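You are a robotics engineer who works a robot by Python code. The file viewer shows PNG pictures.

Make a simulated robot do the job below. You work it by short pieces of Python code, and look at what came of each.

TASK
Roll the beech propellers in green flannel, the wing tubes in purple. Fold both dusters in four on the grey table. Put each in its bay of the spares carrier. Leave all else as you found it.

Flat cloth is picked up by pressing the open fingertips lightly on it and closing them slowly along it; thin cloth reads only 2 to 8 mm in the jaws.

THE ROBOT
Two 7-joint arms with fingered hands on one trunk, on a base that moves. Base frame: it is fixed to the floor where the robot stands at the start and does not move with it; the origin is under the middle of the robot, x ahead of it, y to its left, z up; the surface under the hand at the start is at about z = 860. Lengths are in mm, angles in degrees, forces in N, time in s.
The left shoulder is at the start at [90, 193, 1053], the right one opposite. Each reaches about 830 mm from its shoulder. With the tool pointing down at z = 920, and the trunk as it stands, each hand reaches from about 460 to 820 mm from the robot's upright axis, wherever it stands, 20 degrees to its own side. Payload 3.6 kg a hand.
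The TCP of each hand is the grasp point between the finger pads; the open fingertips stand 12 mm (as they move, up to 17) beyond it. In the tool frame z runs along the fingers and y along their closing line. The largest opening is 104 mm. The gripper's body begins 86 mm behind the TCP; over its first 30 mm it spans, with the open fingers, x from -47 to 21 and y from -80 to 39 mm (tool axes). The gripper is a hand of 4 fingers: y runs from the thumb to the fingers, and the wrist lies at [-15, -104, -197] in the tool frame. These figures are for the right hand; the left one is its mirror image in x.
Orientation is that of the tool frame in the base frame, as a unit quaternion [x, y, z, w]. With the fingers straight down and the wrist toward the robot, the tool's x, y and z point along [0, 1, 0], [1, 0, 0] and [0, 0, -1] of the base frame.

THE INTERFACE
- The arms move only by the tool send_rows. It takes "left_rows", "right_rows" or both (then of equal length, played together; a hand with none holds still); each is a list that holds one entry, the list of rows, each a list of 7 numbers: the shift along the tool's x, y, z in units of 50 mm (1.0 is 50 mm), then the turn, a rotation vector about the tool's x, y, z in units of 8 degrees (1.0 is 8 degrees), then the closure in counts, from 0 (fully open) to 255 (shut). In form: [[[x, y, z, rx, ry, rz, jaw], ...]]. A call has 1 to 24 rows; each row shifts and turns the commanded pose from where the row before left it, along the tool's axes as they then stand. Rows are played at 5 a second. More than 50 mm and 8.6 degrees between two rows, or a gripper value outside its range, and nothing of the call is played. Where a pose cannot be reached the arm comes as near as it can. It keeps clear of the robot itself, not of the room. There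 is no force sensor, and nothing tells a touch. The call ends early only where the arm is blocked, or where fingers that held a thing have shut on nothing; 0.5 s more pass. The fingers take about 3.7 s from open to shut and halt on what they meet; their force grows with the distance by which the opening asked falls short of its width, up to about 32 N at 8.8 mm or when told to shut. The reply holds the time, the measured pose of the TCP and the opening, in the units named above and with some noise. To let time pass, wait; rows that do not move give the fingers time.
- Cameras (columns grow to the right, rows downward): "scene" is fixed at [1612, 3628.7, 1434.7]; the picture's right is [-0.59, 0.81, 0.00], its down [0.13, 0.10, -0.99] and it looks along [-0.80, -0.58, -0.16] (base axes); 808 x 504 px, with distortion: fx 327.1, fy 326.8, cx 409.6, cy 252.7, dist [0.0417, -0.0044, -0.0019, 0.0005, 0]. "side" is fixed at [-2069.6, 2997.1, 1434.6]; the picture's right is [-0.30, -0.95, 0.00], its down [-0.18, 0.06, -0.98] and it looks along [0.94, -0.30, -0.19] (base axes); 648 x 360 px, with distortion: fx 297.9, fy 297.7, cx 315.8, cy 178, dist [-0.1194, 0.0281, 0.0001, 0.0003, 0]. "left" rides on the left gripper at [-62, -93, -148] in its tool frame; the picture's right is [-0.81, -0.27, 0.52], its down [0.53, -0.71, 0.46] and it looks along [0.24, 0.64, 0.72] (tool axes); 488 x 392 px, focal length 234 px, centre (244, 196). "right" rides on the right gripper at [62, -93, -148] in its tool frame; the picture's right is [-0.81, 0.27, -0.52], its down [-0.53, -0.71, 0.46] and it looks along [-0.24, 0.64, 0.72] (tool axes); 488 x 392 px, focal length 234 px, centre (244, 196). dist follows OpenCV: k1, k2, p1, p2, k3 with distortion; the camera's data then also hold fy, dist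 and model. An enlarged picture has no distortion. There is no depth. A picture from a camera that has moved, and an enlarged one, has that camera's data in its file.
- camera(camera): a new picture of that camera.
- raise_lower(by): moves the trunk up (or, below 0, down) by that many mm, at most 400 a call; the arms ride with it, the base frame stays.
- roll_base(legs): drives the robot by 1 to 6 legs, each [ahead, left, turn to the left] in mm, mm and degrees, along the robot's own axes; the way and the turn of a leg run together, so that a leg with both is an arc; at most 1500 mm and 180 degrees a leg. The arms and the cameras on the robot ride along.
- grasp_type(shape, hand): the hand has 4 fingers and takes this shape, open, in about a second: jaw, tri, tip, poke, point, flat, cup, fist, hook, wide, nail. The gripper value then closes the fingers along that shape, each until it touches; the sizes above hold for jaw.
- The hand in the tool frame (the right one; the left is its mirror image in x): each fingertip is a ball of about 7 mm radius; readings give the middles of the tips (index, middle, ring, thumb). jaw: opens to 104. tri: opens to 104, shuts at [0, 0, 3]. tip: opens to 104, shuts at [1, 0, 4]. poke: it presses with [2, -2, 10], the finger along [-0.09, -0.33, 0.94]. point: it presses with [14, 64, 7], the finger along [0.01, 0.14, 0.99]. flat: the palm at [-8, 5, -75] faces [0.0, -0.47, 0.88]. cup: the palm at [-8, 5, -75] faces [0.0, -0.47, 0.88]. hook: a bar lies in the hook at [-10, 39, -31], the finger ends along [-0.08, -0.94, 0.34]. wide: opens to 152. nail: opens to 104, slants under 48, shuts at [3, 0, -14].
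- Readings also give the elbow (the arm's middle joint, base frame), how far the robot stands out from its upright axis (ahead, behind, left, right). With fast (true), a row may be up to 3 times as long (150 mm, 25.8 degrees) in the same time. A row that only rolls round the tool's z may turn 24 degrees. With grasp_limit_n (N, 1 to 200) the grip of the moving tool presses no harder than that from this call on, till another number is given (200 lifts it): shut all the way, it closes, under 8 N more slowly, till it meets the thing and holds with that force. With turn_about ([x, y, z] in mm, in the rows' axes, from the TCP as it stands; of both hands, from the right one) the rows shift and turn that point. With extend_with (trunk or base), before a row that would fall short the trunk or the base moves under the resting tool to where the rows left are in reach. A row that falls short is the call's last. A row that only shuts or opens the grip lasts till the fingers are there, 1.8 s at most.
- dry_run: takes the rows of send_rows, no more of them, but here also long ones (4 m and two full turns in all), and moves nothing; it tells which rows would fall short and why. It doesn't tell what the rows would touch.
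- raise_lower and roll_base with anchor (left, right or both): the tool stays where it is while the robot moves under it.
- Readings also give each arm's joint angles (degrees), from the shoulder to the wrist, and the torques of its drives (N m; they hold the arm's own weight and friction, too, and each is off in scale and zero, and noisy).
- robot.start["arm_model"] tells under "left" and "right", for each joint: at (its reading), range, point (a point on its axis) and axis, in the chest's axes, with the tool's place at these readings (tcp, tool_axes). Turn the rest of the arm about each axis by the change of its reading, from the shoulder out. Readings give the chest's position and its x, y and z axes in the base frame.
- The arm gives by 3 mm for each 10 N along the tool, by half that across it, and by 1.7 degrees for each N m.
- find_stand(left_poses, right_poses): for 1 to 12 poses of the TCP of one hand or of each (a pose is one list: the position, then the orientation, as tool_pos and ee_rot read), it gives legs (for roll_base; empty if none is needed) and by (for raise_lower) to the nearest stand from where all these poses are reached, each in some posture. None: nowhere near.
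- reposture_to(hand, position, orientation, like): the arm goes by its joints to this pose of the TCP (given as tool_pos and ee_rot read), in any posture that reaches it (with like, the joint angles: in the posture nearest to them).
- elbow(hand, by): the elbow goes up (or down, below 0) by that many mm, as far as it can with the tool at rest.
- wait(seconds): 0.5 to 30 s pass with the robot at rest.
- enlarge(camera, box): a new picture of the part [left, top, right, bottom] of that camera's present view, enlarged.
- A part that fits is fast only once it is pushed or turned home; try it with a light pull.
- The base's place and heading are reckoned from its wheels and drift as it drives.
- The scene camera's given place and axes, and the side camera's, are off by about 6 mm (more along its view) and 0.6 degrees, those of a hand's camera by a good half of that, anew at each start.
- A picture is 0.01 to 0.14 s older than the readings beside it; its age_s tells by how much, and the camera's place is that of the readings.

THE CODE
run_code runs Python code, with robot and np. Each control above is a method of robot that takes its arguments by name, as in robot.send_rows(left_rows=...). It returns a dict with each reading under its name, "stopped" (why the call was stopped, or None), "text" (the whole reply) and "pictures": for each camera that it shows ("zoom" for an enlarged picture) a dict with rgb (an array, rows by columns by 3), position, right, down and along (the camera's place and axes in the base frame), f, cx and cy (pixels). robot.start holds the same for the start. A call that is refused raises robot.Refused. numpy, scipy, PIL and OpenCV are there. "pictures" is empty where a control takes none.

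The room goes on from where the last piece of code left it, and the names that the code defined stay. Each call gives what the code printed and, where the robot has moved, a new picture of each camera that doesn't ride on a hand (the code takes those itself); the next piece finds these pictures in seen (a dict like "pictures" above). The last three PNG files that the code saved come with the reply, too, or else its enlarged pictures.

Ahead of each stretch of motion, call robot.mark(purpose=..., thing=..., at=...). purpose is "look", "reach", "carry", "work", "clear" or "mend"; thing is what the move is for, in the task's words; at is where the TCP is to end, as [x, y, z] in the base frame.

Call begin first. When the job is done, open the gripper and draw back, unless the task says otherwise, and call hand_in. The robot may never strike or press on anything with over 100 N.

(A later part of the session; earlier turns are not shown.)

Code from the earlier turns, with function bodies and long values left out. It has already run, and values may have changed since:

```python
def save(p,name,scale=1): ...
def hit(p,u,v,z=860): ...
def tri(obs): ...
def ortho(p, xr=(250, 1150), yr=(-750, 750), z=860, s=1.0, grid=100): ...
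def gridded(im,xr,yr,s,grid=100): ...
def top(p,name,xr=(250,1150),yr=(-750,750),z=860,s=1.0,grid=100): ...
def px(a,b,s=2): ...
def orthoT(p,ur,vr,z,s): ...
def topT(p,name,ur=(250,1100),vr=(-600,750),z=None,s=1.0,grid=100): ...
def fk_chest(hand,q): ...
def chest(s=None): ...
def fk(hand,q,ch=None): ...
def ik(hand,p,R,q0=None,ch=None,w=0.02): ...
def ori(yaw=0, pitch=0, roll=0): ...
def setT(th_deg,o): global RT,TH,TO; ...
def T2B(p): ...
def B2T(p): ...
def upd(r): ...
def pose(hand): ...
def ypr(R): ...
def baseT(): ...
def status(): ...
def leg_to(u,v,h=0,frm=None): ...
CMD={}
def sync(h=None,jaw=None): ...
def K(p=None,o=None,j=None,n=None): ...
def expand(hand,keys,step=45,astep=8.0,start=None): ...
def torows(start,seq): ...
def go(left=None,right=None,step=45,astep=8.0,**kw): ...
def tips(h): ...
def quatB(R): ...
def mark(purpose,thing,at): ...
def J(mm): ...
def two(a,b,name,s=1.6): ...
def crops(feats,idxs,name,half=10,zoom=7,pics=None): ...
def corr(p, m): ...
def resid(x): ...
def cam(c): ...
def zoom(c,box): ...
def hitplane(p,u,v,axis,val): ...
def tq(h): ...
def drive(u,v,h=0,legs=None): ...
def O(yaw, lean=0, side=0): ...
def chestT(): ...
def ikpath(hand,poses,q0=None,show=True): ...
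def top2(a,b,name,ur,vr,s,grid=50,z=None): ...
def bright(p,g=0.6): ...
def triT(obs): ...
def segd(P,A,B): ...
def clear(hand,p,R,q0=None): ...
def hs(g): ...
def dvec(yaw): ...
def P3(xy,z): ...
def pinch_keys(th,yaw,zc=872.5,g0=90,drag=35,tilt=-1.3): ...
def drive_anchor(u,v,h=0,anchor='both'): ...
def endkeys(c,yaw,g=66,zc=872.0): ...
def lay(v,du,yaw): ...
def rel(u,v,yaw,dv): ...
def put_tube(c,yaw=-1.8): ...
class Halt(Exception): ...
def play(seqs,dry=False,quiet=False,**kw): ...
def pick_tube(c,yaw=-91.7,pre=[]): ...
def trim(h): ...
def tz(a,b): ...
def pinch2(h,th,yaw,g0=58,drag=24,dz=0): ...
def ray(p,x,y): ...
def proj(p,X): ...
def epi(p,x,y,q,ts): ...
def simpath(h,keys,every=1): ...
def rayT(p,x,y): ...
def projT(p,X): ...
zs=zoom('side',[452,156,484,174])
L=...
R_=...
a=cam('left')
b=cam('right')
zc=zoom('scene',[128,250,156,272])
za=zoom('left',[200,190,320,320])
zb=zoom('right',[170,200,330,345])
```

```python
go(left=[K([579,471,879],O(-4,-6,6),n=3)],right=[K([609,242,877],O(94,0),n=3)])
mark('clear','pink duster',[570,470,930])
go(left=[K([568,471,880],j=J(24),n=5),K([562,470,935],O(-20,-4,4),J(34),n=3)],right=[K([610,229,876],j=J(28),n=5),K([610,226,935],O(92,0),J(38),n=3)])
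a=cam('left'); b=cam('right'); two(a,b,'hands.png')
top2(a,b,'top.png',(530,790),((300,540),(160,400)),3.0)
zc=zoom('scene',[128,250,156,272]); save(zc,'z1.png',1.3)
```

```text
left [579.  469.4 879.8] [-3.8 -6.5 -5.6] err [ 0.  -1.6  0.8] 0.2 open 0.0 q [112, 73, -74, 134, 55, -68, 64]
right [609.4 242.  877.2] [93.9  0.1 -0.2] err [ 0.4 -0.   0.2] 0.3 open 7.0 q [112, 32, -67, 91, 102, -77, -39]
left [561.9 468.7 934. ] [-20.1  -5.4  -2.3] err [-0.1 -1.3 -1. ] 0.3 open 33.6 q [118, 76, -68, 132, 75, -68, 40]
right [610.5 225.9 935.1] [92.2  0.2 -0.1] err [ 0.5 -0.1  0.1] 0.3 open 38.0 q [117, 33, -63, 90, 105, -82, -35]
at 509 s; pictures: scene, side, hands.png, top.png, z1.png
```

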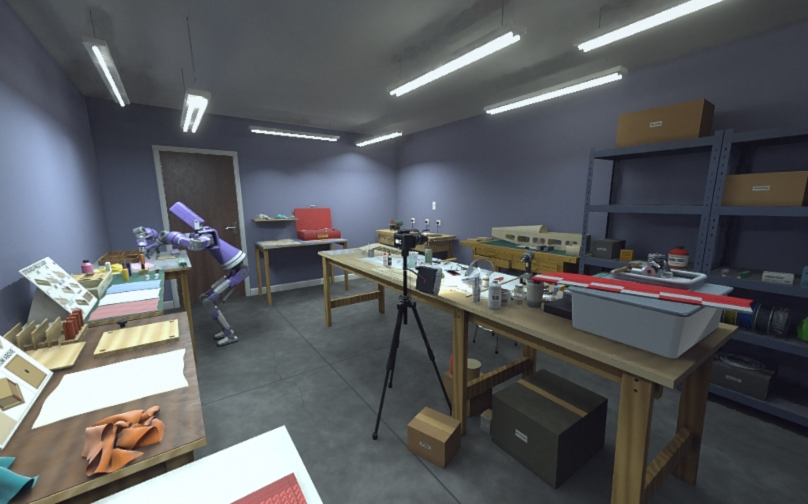

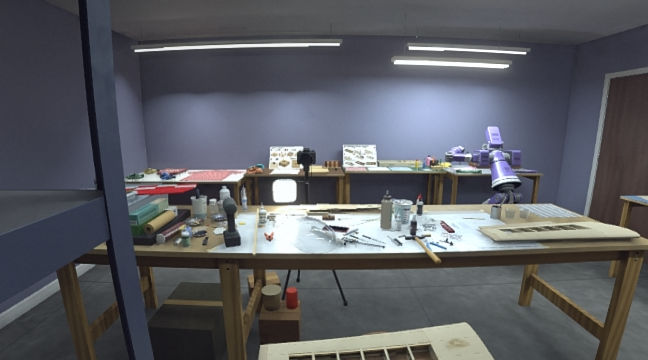

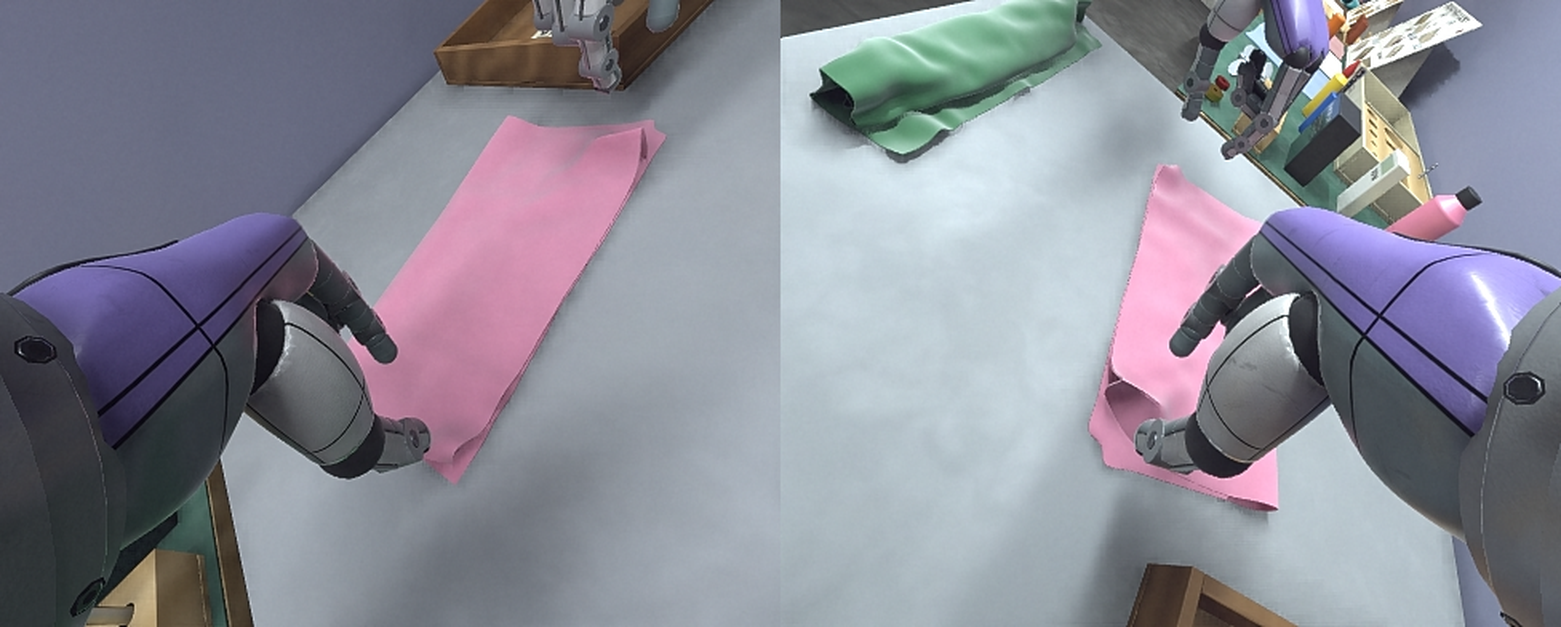

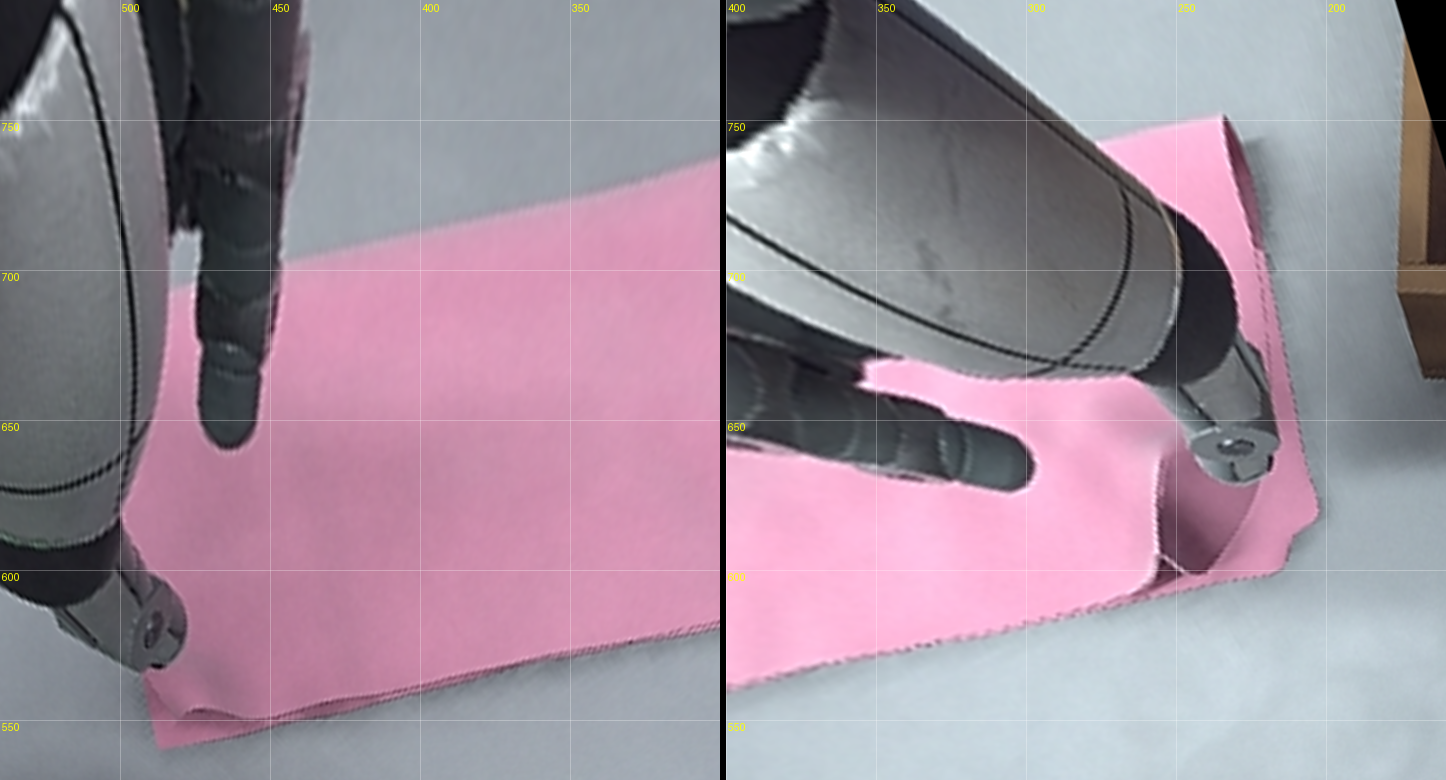

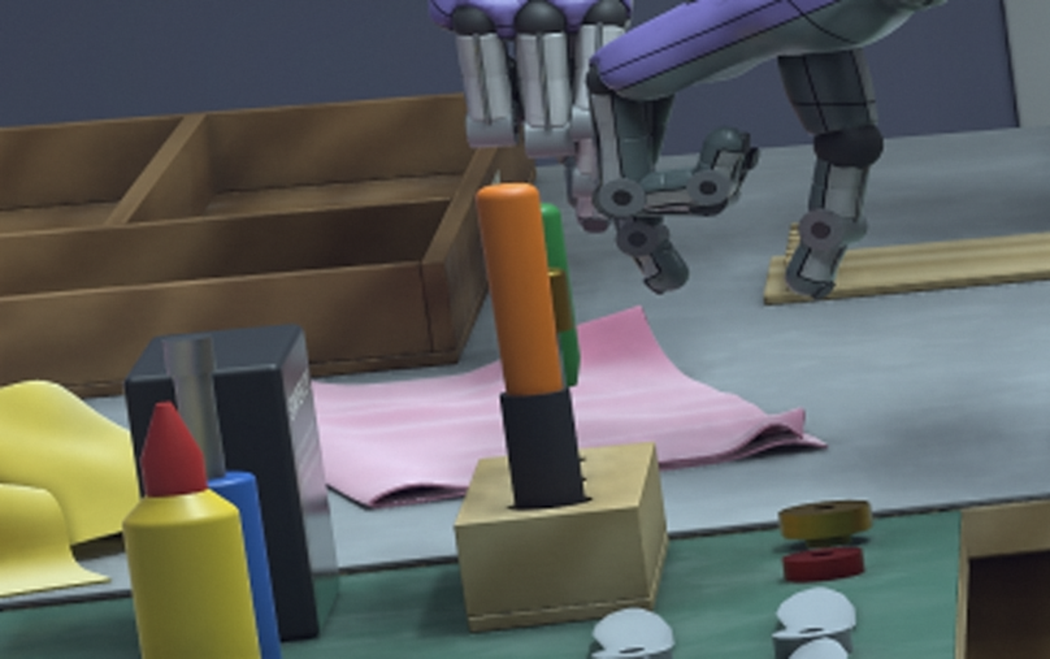

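```python
za=zoom('left',[340,60,430,140]); save(za,'z1.png',2)
zb=zoom('right',[180,205,290,305]); save(zb,'z2.png',2)
zs=zoom('side',[456,158,484,174]); save(zs,'z3.png',1.5)
```

```text
at 509 s; pictures: z1.png, z2.png, z3.png
```

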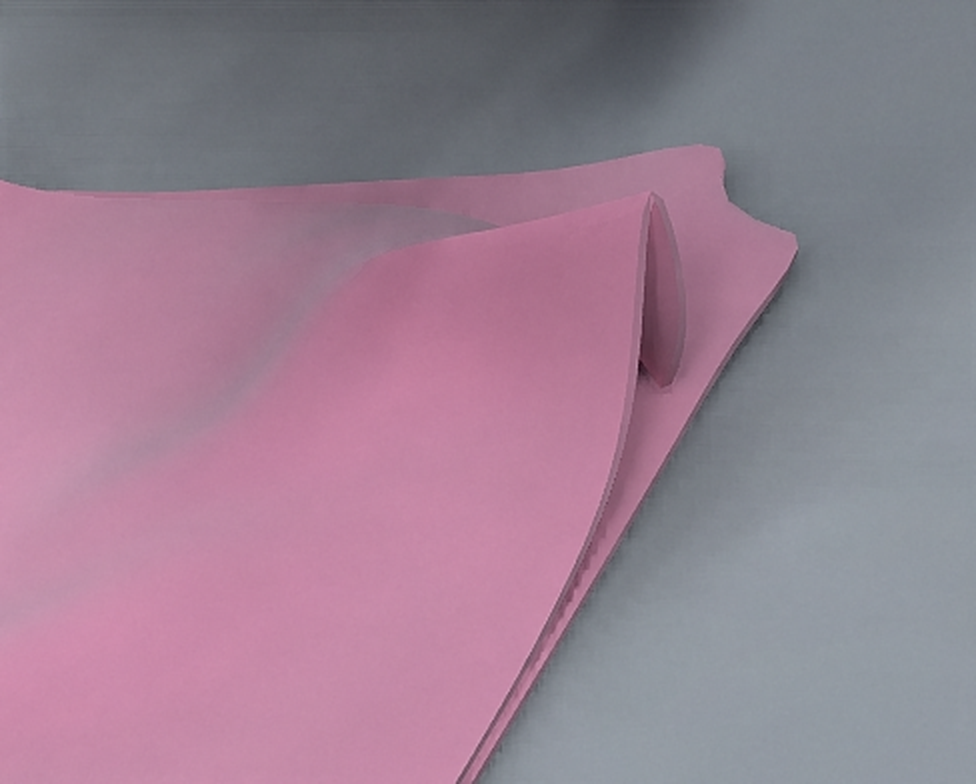

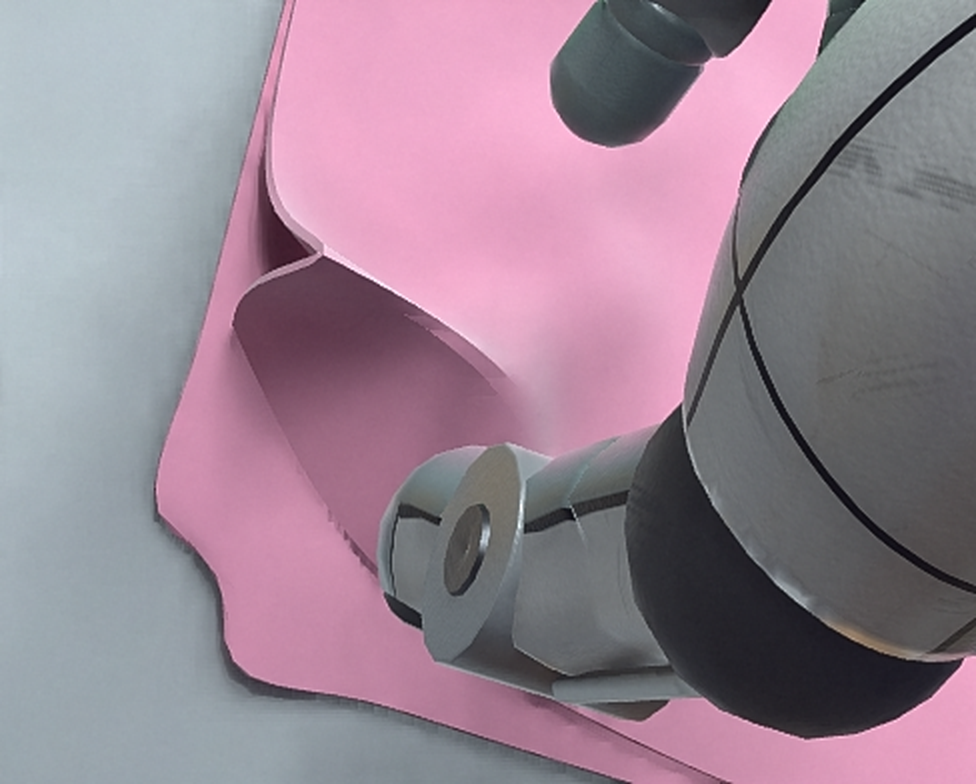

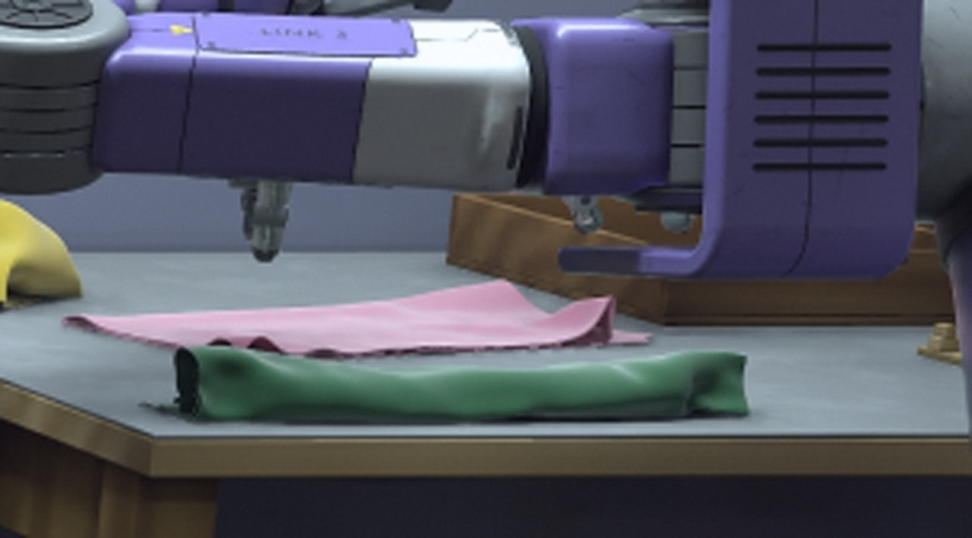

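```python
yaw=102; d=dvec(yaw); cen=np.array([644,357.])
g0=84; th=cen+(34-2*hs(g0))*d
pk=pinch2('right',th,yaw,g0=g0,drag=40,dz=1.8)
print(th,pk['pre']['p'])
pk['pre']['n']=7
mark('reach','pink duster',pk['down'][-1]['p'])
go(left=[K([522,520,985],O(-40,0,0),J(50),n=7),K(n=4)],right=[pk['pre']]+pk['down'])
print(tips('right')[[0,3]])
a=cam('left'); b=cam('right'); two(a,b,'hands.png')
```

```text
[657.43109523 293.81166499] [647.18104887 342.03434171 895.3       ]
left [521.5 519.  984.4] [-40.2  -0.1   0.1] err [-0.5 -1.  -0.6] 0.3 open 49.6 q [123, 82, -61, 124, 102, -75, 4]
right [648.1 342.  873.2] [101.8  -1.4  -0. ] err [ 0.9 -0.  -0.1] 0.3 open 83.8 q [115, 11, -69, 65, 102, -79, -51]
[[637.98353077 390.33668785 870.78722385]
 [658.08355087 292.3992977  868.68085197]]
at 511 s; pictures: scene, side, hands.png
```

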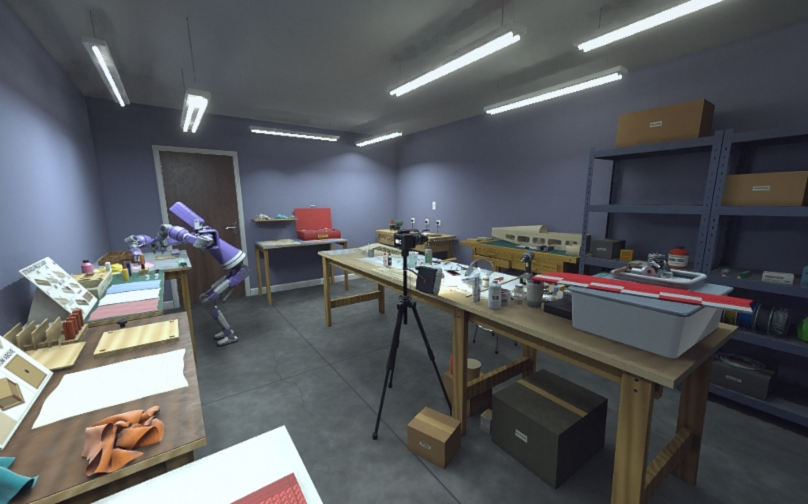

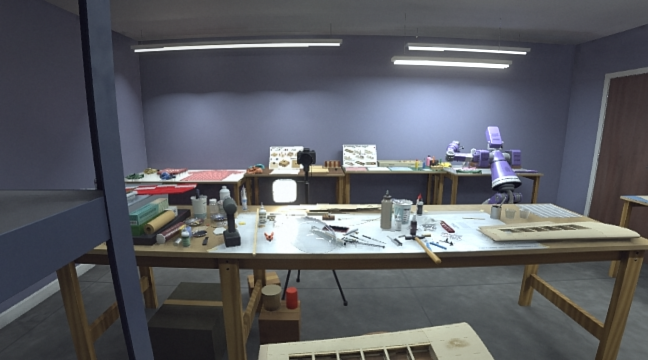

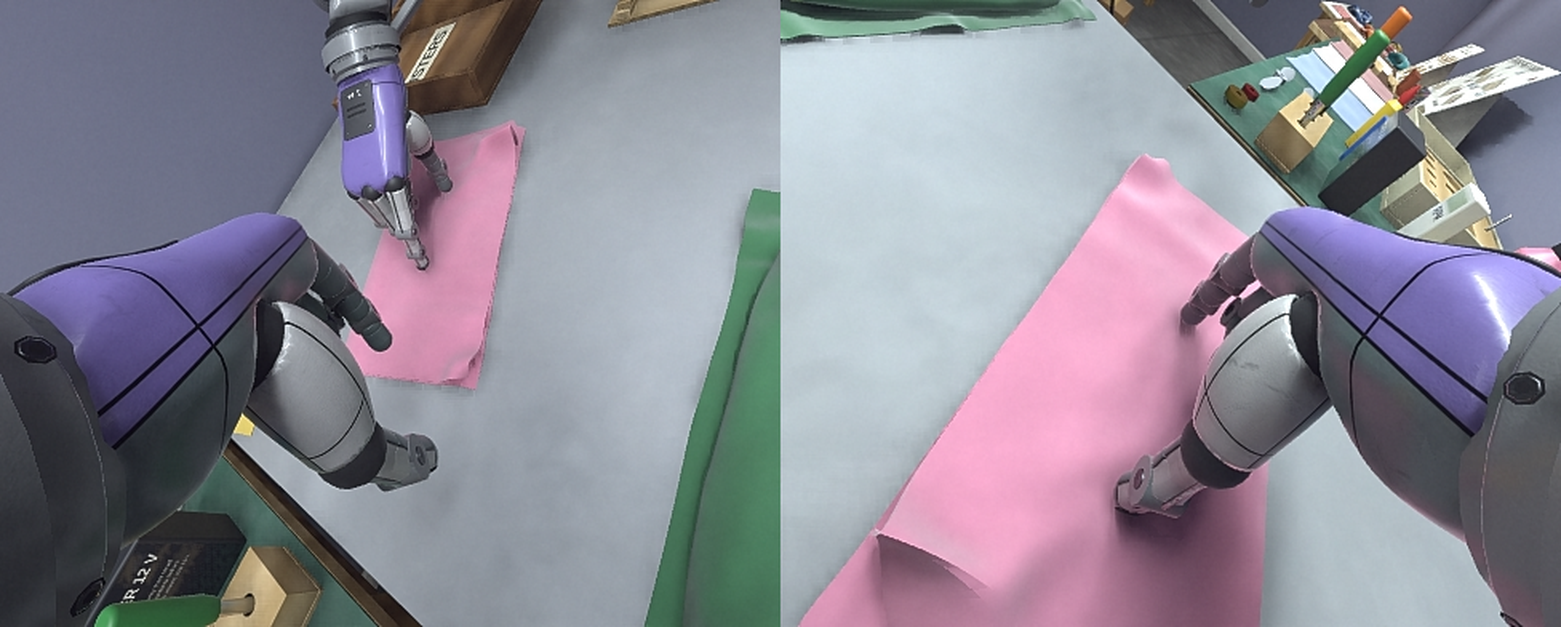

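```python
a0=a
mark('work','pink duster',pk['ph1'][0]['p'])
go(right=pk['ph1'])
print(tips('right')[[0,3]])
a=cam('left'); b=cam('right'); two(a,b,'hands.png')
za=zoom('left',[215,65,360,255]); save(za,'z1.png',2)
zs=zoom('side',[456,158,484,174]); save(zs,'z3.png',1.5)
```

```text
right [643.4 362.  873.2] [ 1.019e+02 -1.300e+00 -1.000e-01] err [0.4 0.4 0.7] 0.3 open 44.9 q [115, 8, -69, 64, 101, -78, -50]
[[637.37314548 390.26562026 870.33621742]
 [650.07492155 332.33421019 869.92803651]]
at 514 s; pictures: scene, side, hands.png, z1.png, z3.png
```

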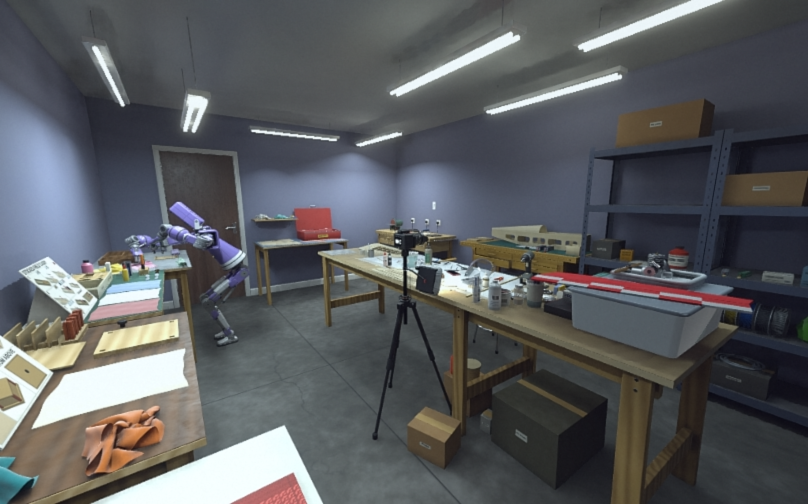

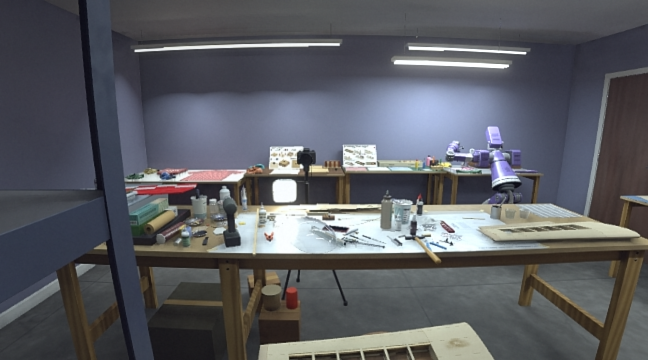

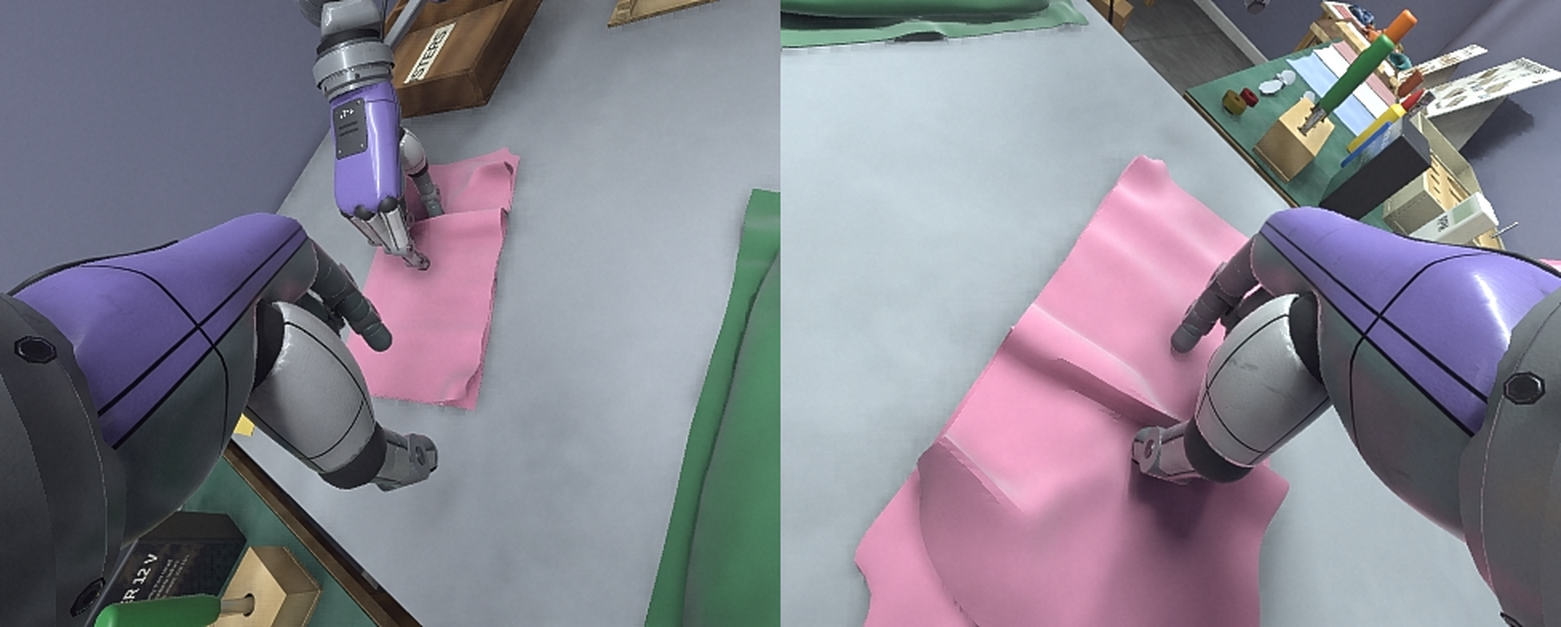

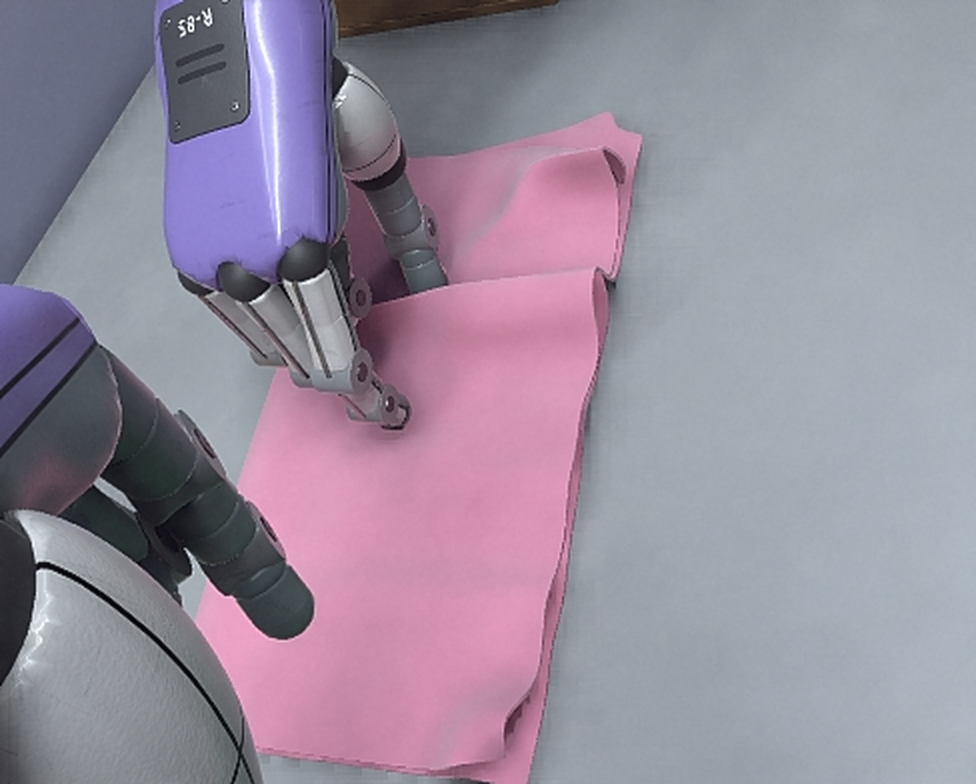

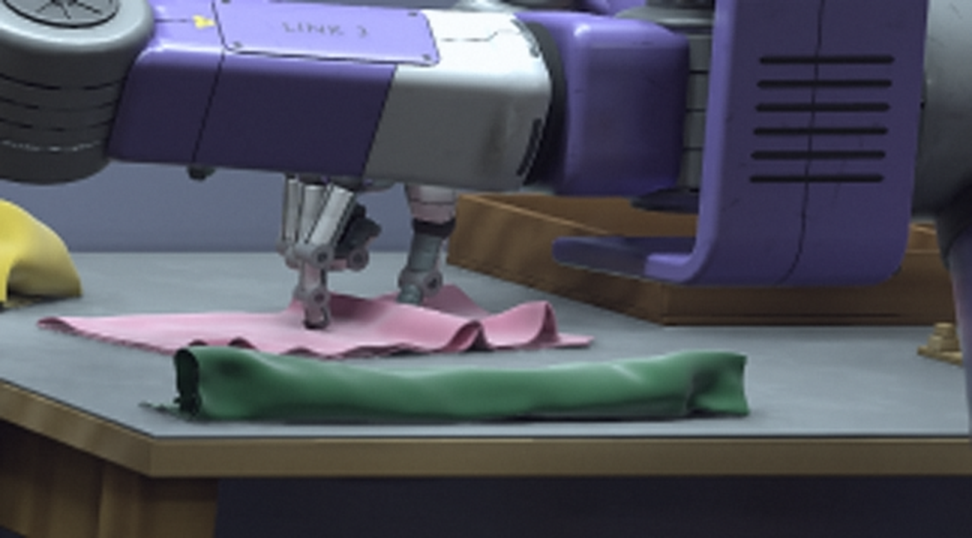

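```python
top2(a,b,'top.png',(520,790),((300,560),(200,440)),2.8,z=863)
zb=zoom('right',[100,170,290,330]); save(zb,'z2.png',2)
print(triT([(za,600/2,268/2),(b,(1015-780.8)/1.6,325/1.6)]))
```

```text
(array([573.9, 329.3, 879.9]), array([1., 1.]))
at 514 s; pictures: top.png, z2.png
```

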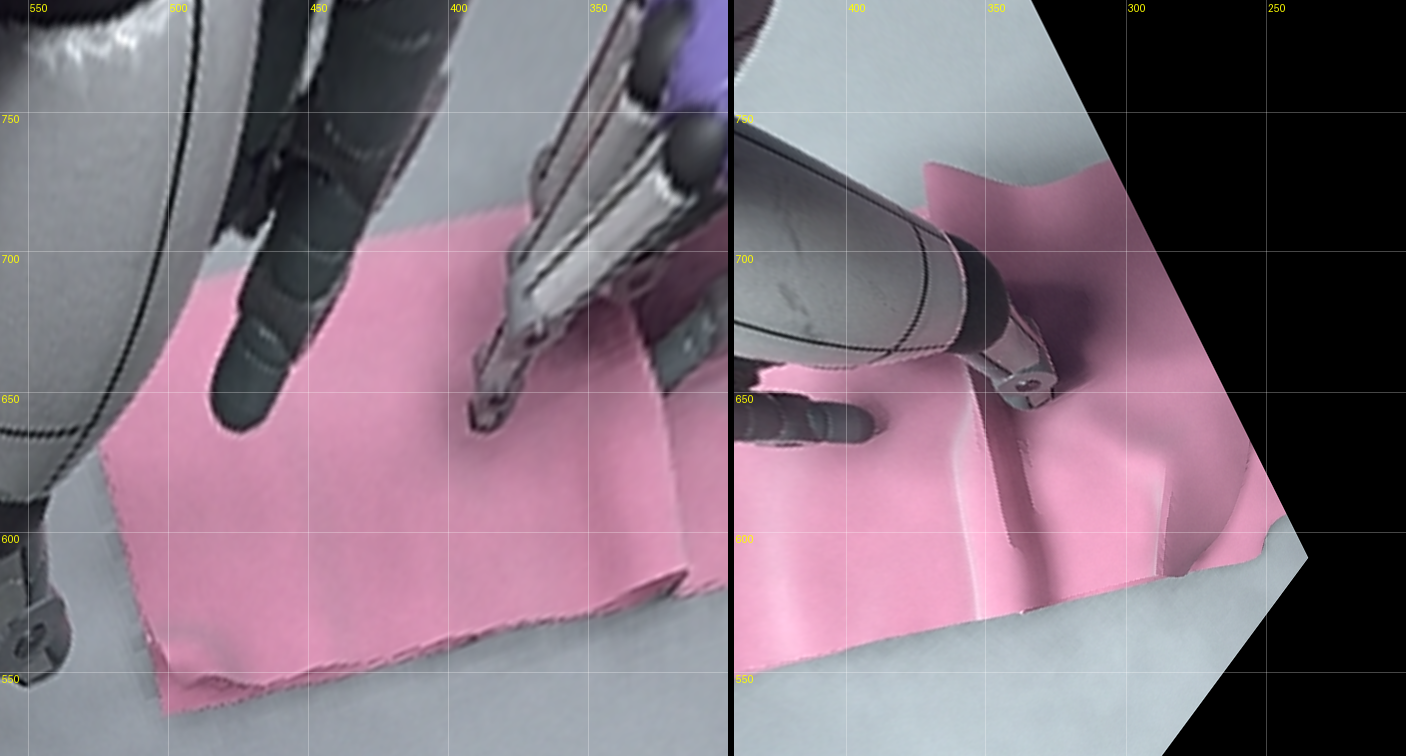

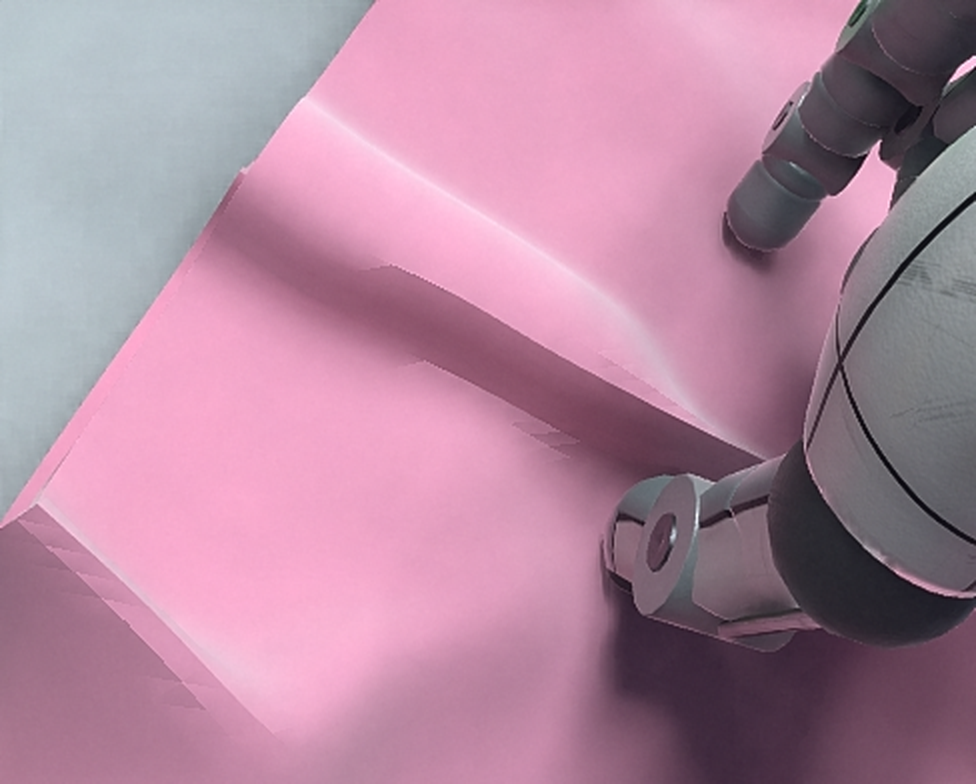

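```python
p0=CMD['right'][0].copy()
mark('mend','pink duster',[645,378,873])
c=p0[:2]-(hs(69)-hs(44))*d
go(right=[K(P3(c,872.6),(yaw,-1.2),J(69),n=7),K(P3(c,886),n=2)])
a=cam('left'); b=cam('right')
top2(a,b,'top.png',(520,790),((300,560),(180,420)),2.8,z=863)
za=zoom('left',[215,65,360,265]); save(za,'z1.png',2)
```

```text
right [646.3 349.  886.1] [ 1.019e+02 -1.100e+00 -1.000e-01] err [ 0.6 -0.4  0.1] 0.1 open 67.9 q [116, 10, -68, 64, 102, -80, -50]
at 516 s; pictures: scene, side, top.png, z1.png
```

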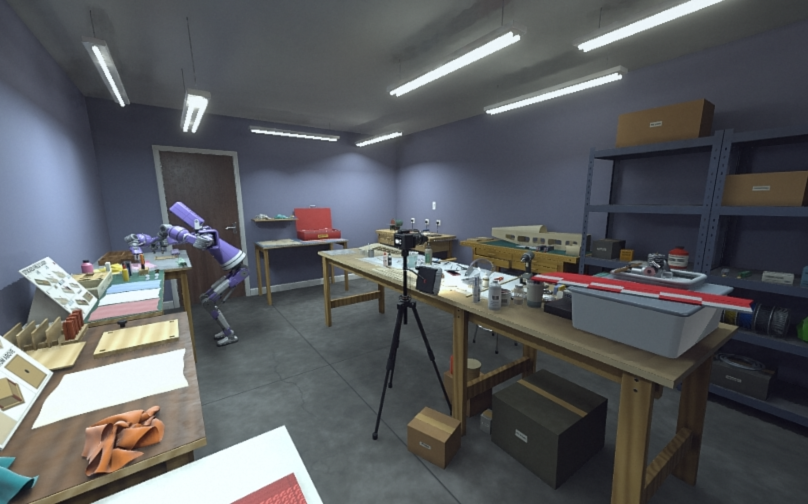

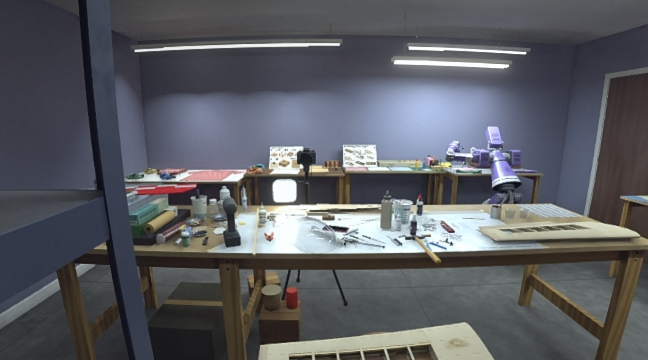

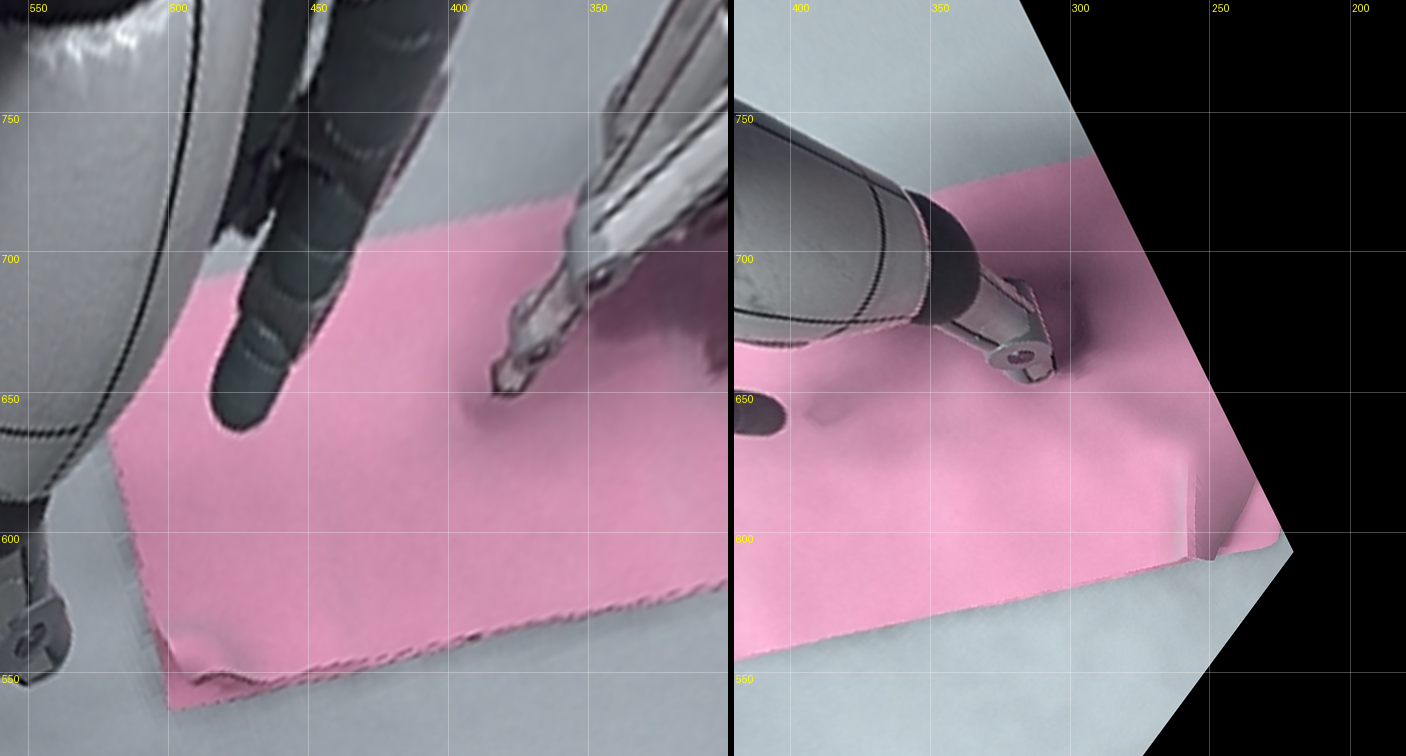

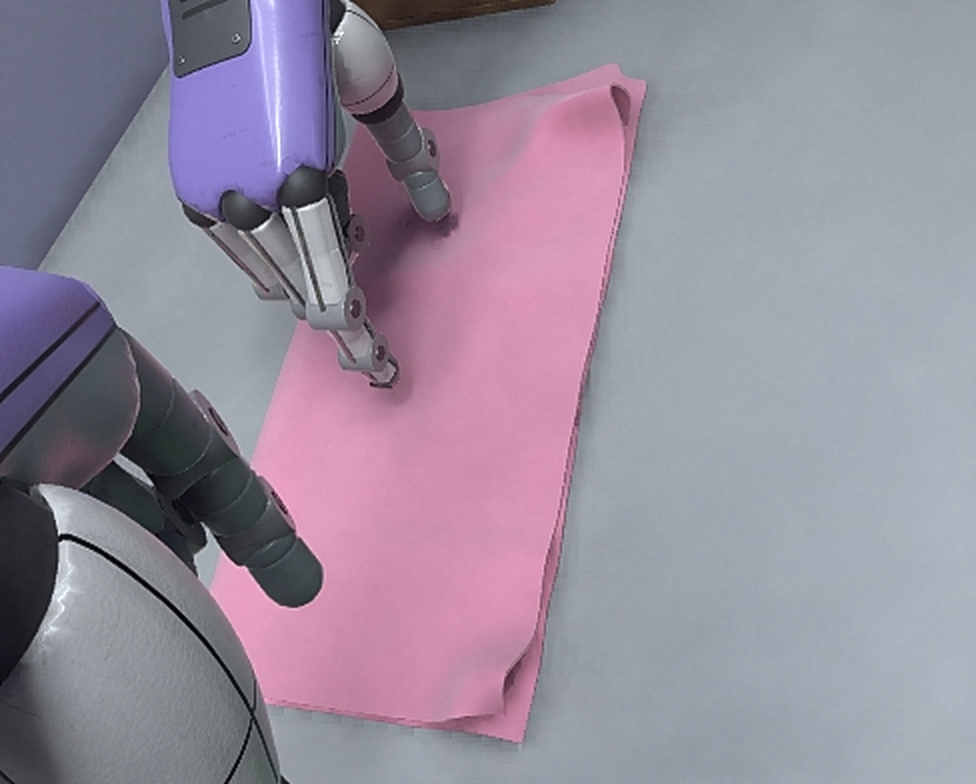

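```python
cen=np.array([639.4,371.3]); g0=64; th=cen-38*d
pk=pinch2('right',th,yaw,g0=g0,drag=26,dz=1.0)
mark('work','pink duster',pk['ph1'][0]['p'])
go(right=[K(pk['down'][0]['p']+[0,0,4],(yaw,-1.2),J(g0),n=2),K(pk['down'][1]['p'],(yaw,-1.2),n=3)])
print(tips('right')[[0,3]])
go(right=pk['ph1'])
print(tips('right')[[0,3]])
a=cam('left'); b=cam('right')
top2(a,b,'top.png',(520,790),((300,560),(200,440)),2.8,z=863)
za=zoom('left',[215,65,360,265]); save(za,'z1.png',2)
```

```text
right [639.6 372.9 873. ] [ 1.019e+02 -1.100e+00 -1.000e-01] err [0.4 0.3 0.5] 0.1 open 62.6 q [115, 7, -68, 64, 100, -78, -49]
[[631.21797852 411.14747406 870.0850969 ]
 [648.1463448  334.5883308  869.51238517]]
right [636.6 385.7 873.4] [ 1.019e+02 -1.100e+00 -1.000e-01] err [0.2 0.4 1.7] 0.4 open 37.4 q [116, 5, -70, 63, 101, -76, -48]
[[631.18147216 411.38667318 870.02656654]
 [641.94108109 359.28640172 869.4586495 ]]
at 520 s; pictures: scene, side, top.png, z1.png
```

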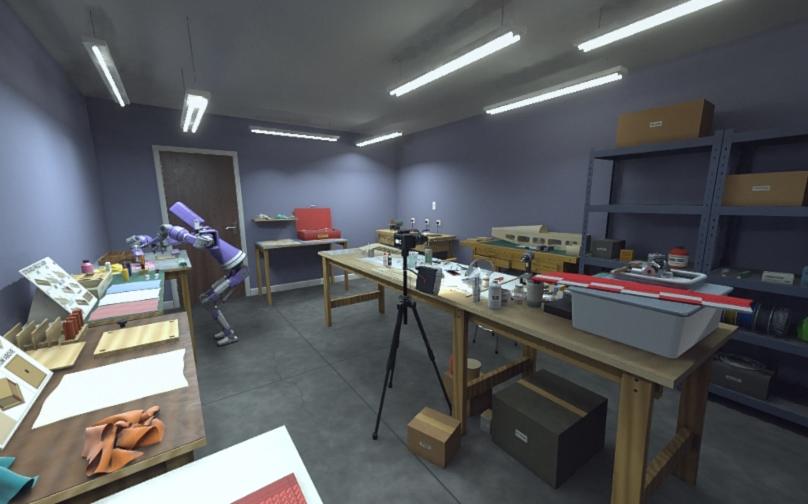

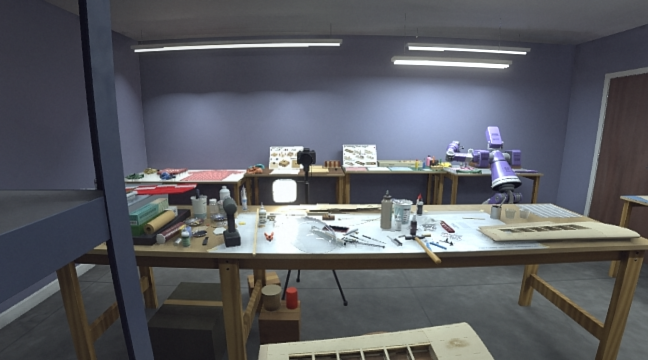

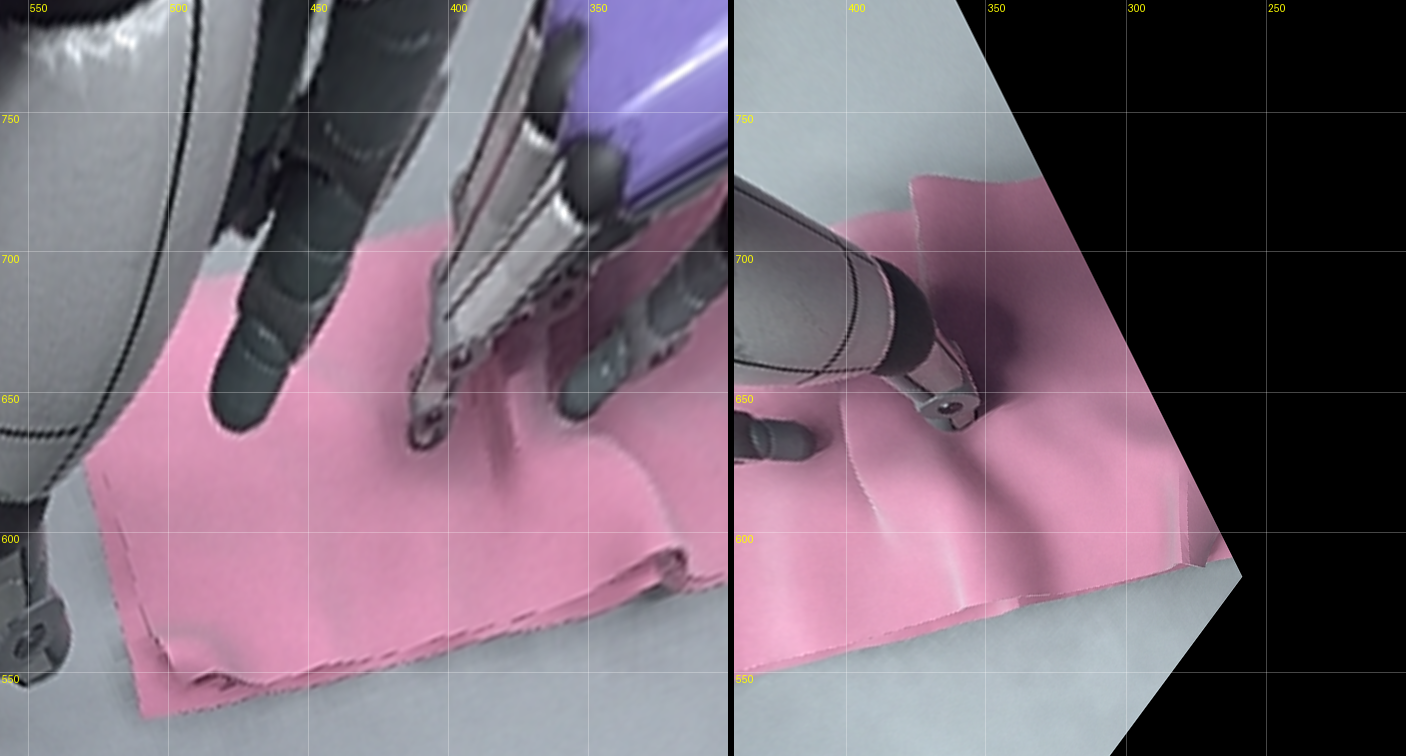

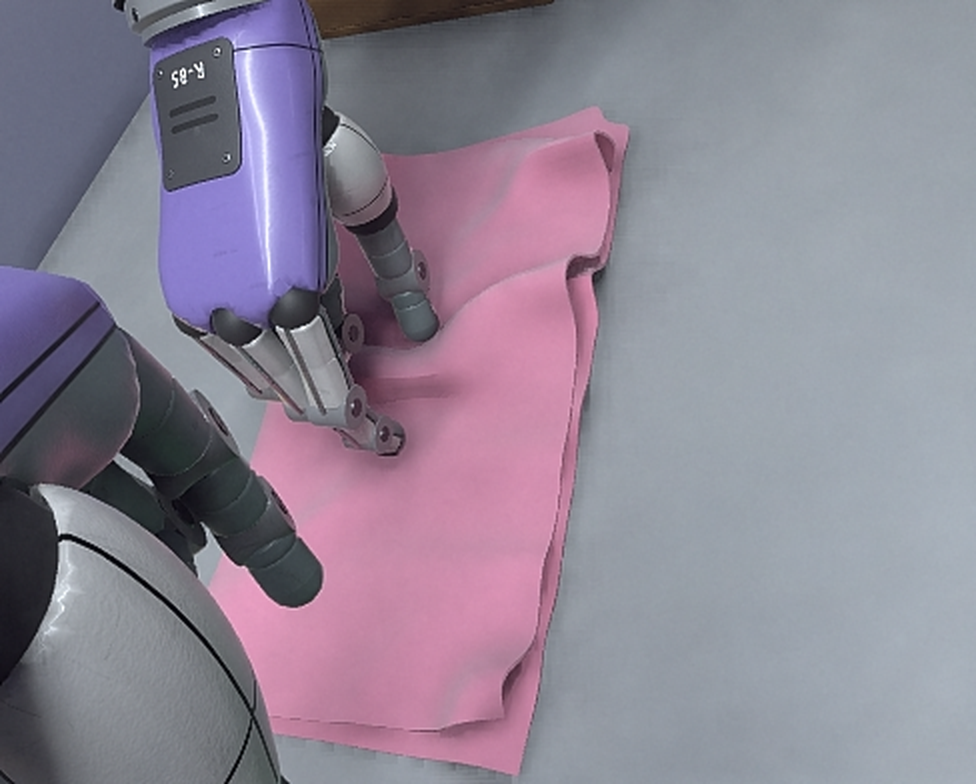

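```python
idx=np.array([631.2,411.4]); c=idx-(hs(0)+7)*d
go(right=[K(P3(c,872.2),(yaw,-2.2),J(4),n=9),K(j=255)])
print(tips('right')[[0,3]])
go(right=[K(P3(c,905),(yaw,-2),n=3)])
a=cam('left'); b=cam('right'); two(a,b,'hands.png')
za=zoom('left',[215,65,360,265]); save(za,'z1.png',2)
zs=zoom('side',[456,158,484,174]); save(zs,'z3.png',1.5)
```

```text
right [634.4 397.8 872.8] [101.9  -2.2   0.2] err [0.3 0.4 0.6] 0.2 open 13.3 q [116, 4, -70, 62, 101, -76, -48]
[[632.81194568 404.55665869 871.46299107]
 [636.40265575 388.95424292 871.35611073]]
right [634.3 397.6 905. ] [101.9  -2.2   0.2] err [0.1 0.2 0. ] 0.3 open 13.0 q [119, 3, -68, 61, 102, -78, -47]
at 523 s; pictures: scene, side, hands.png, z1.png, z3.png
```

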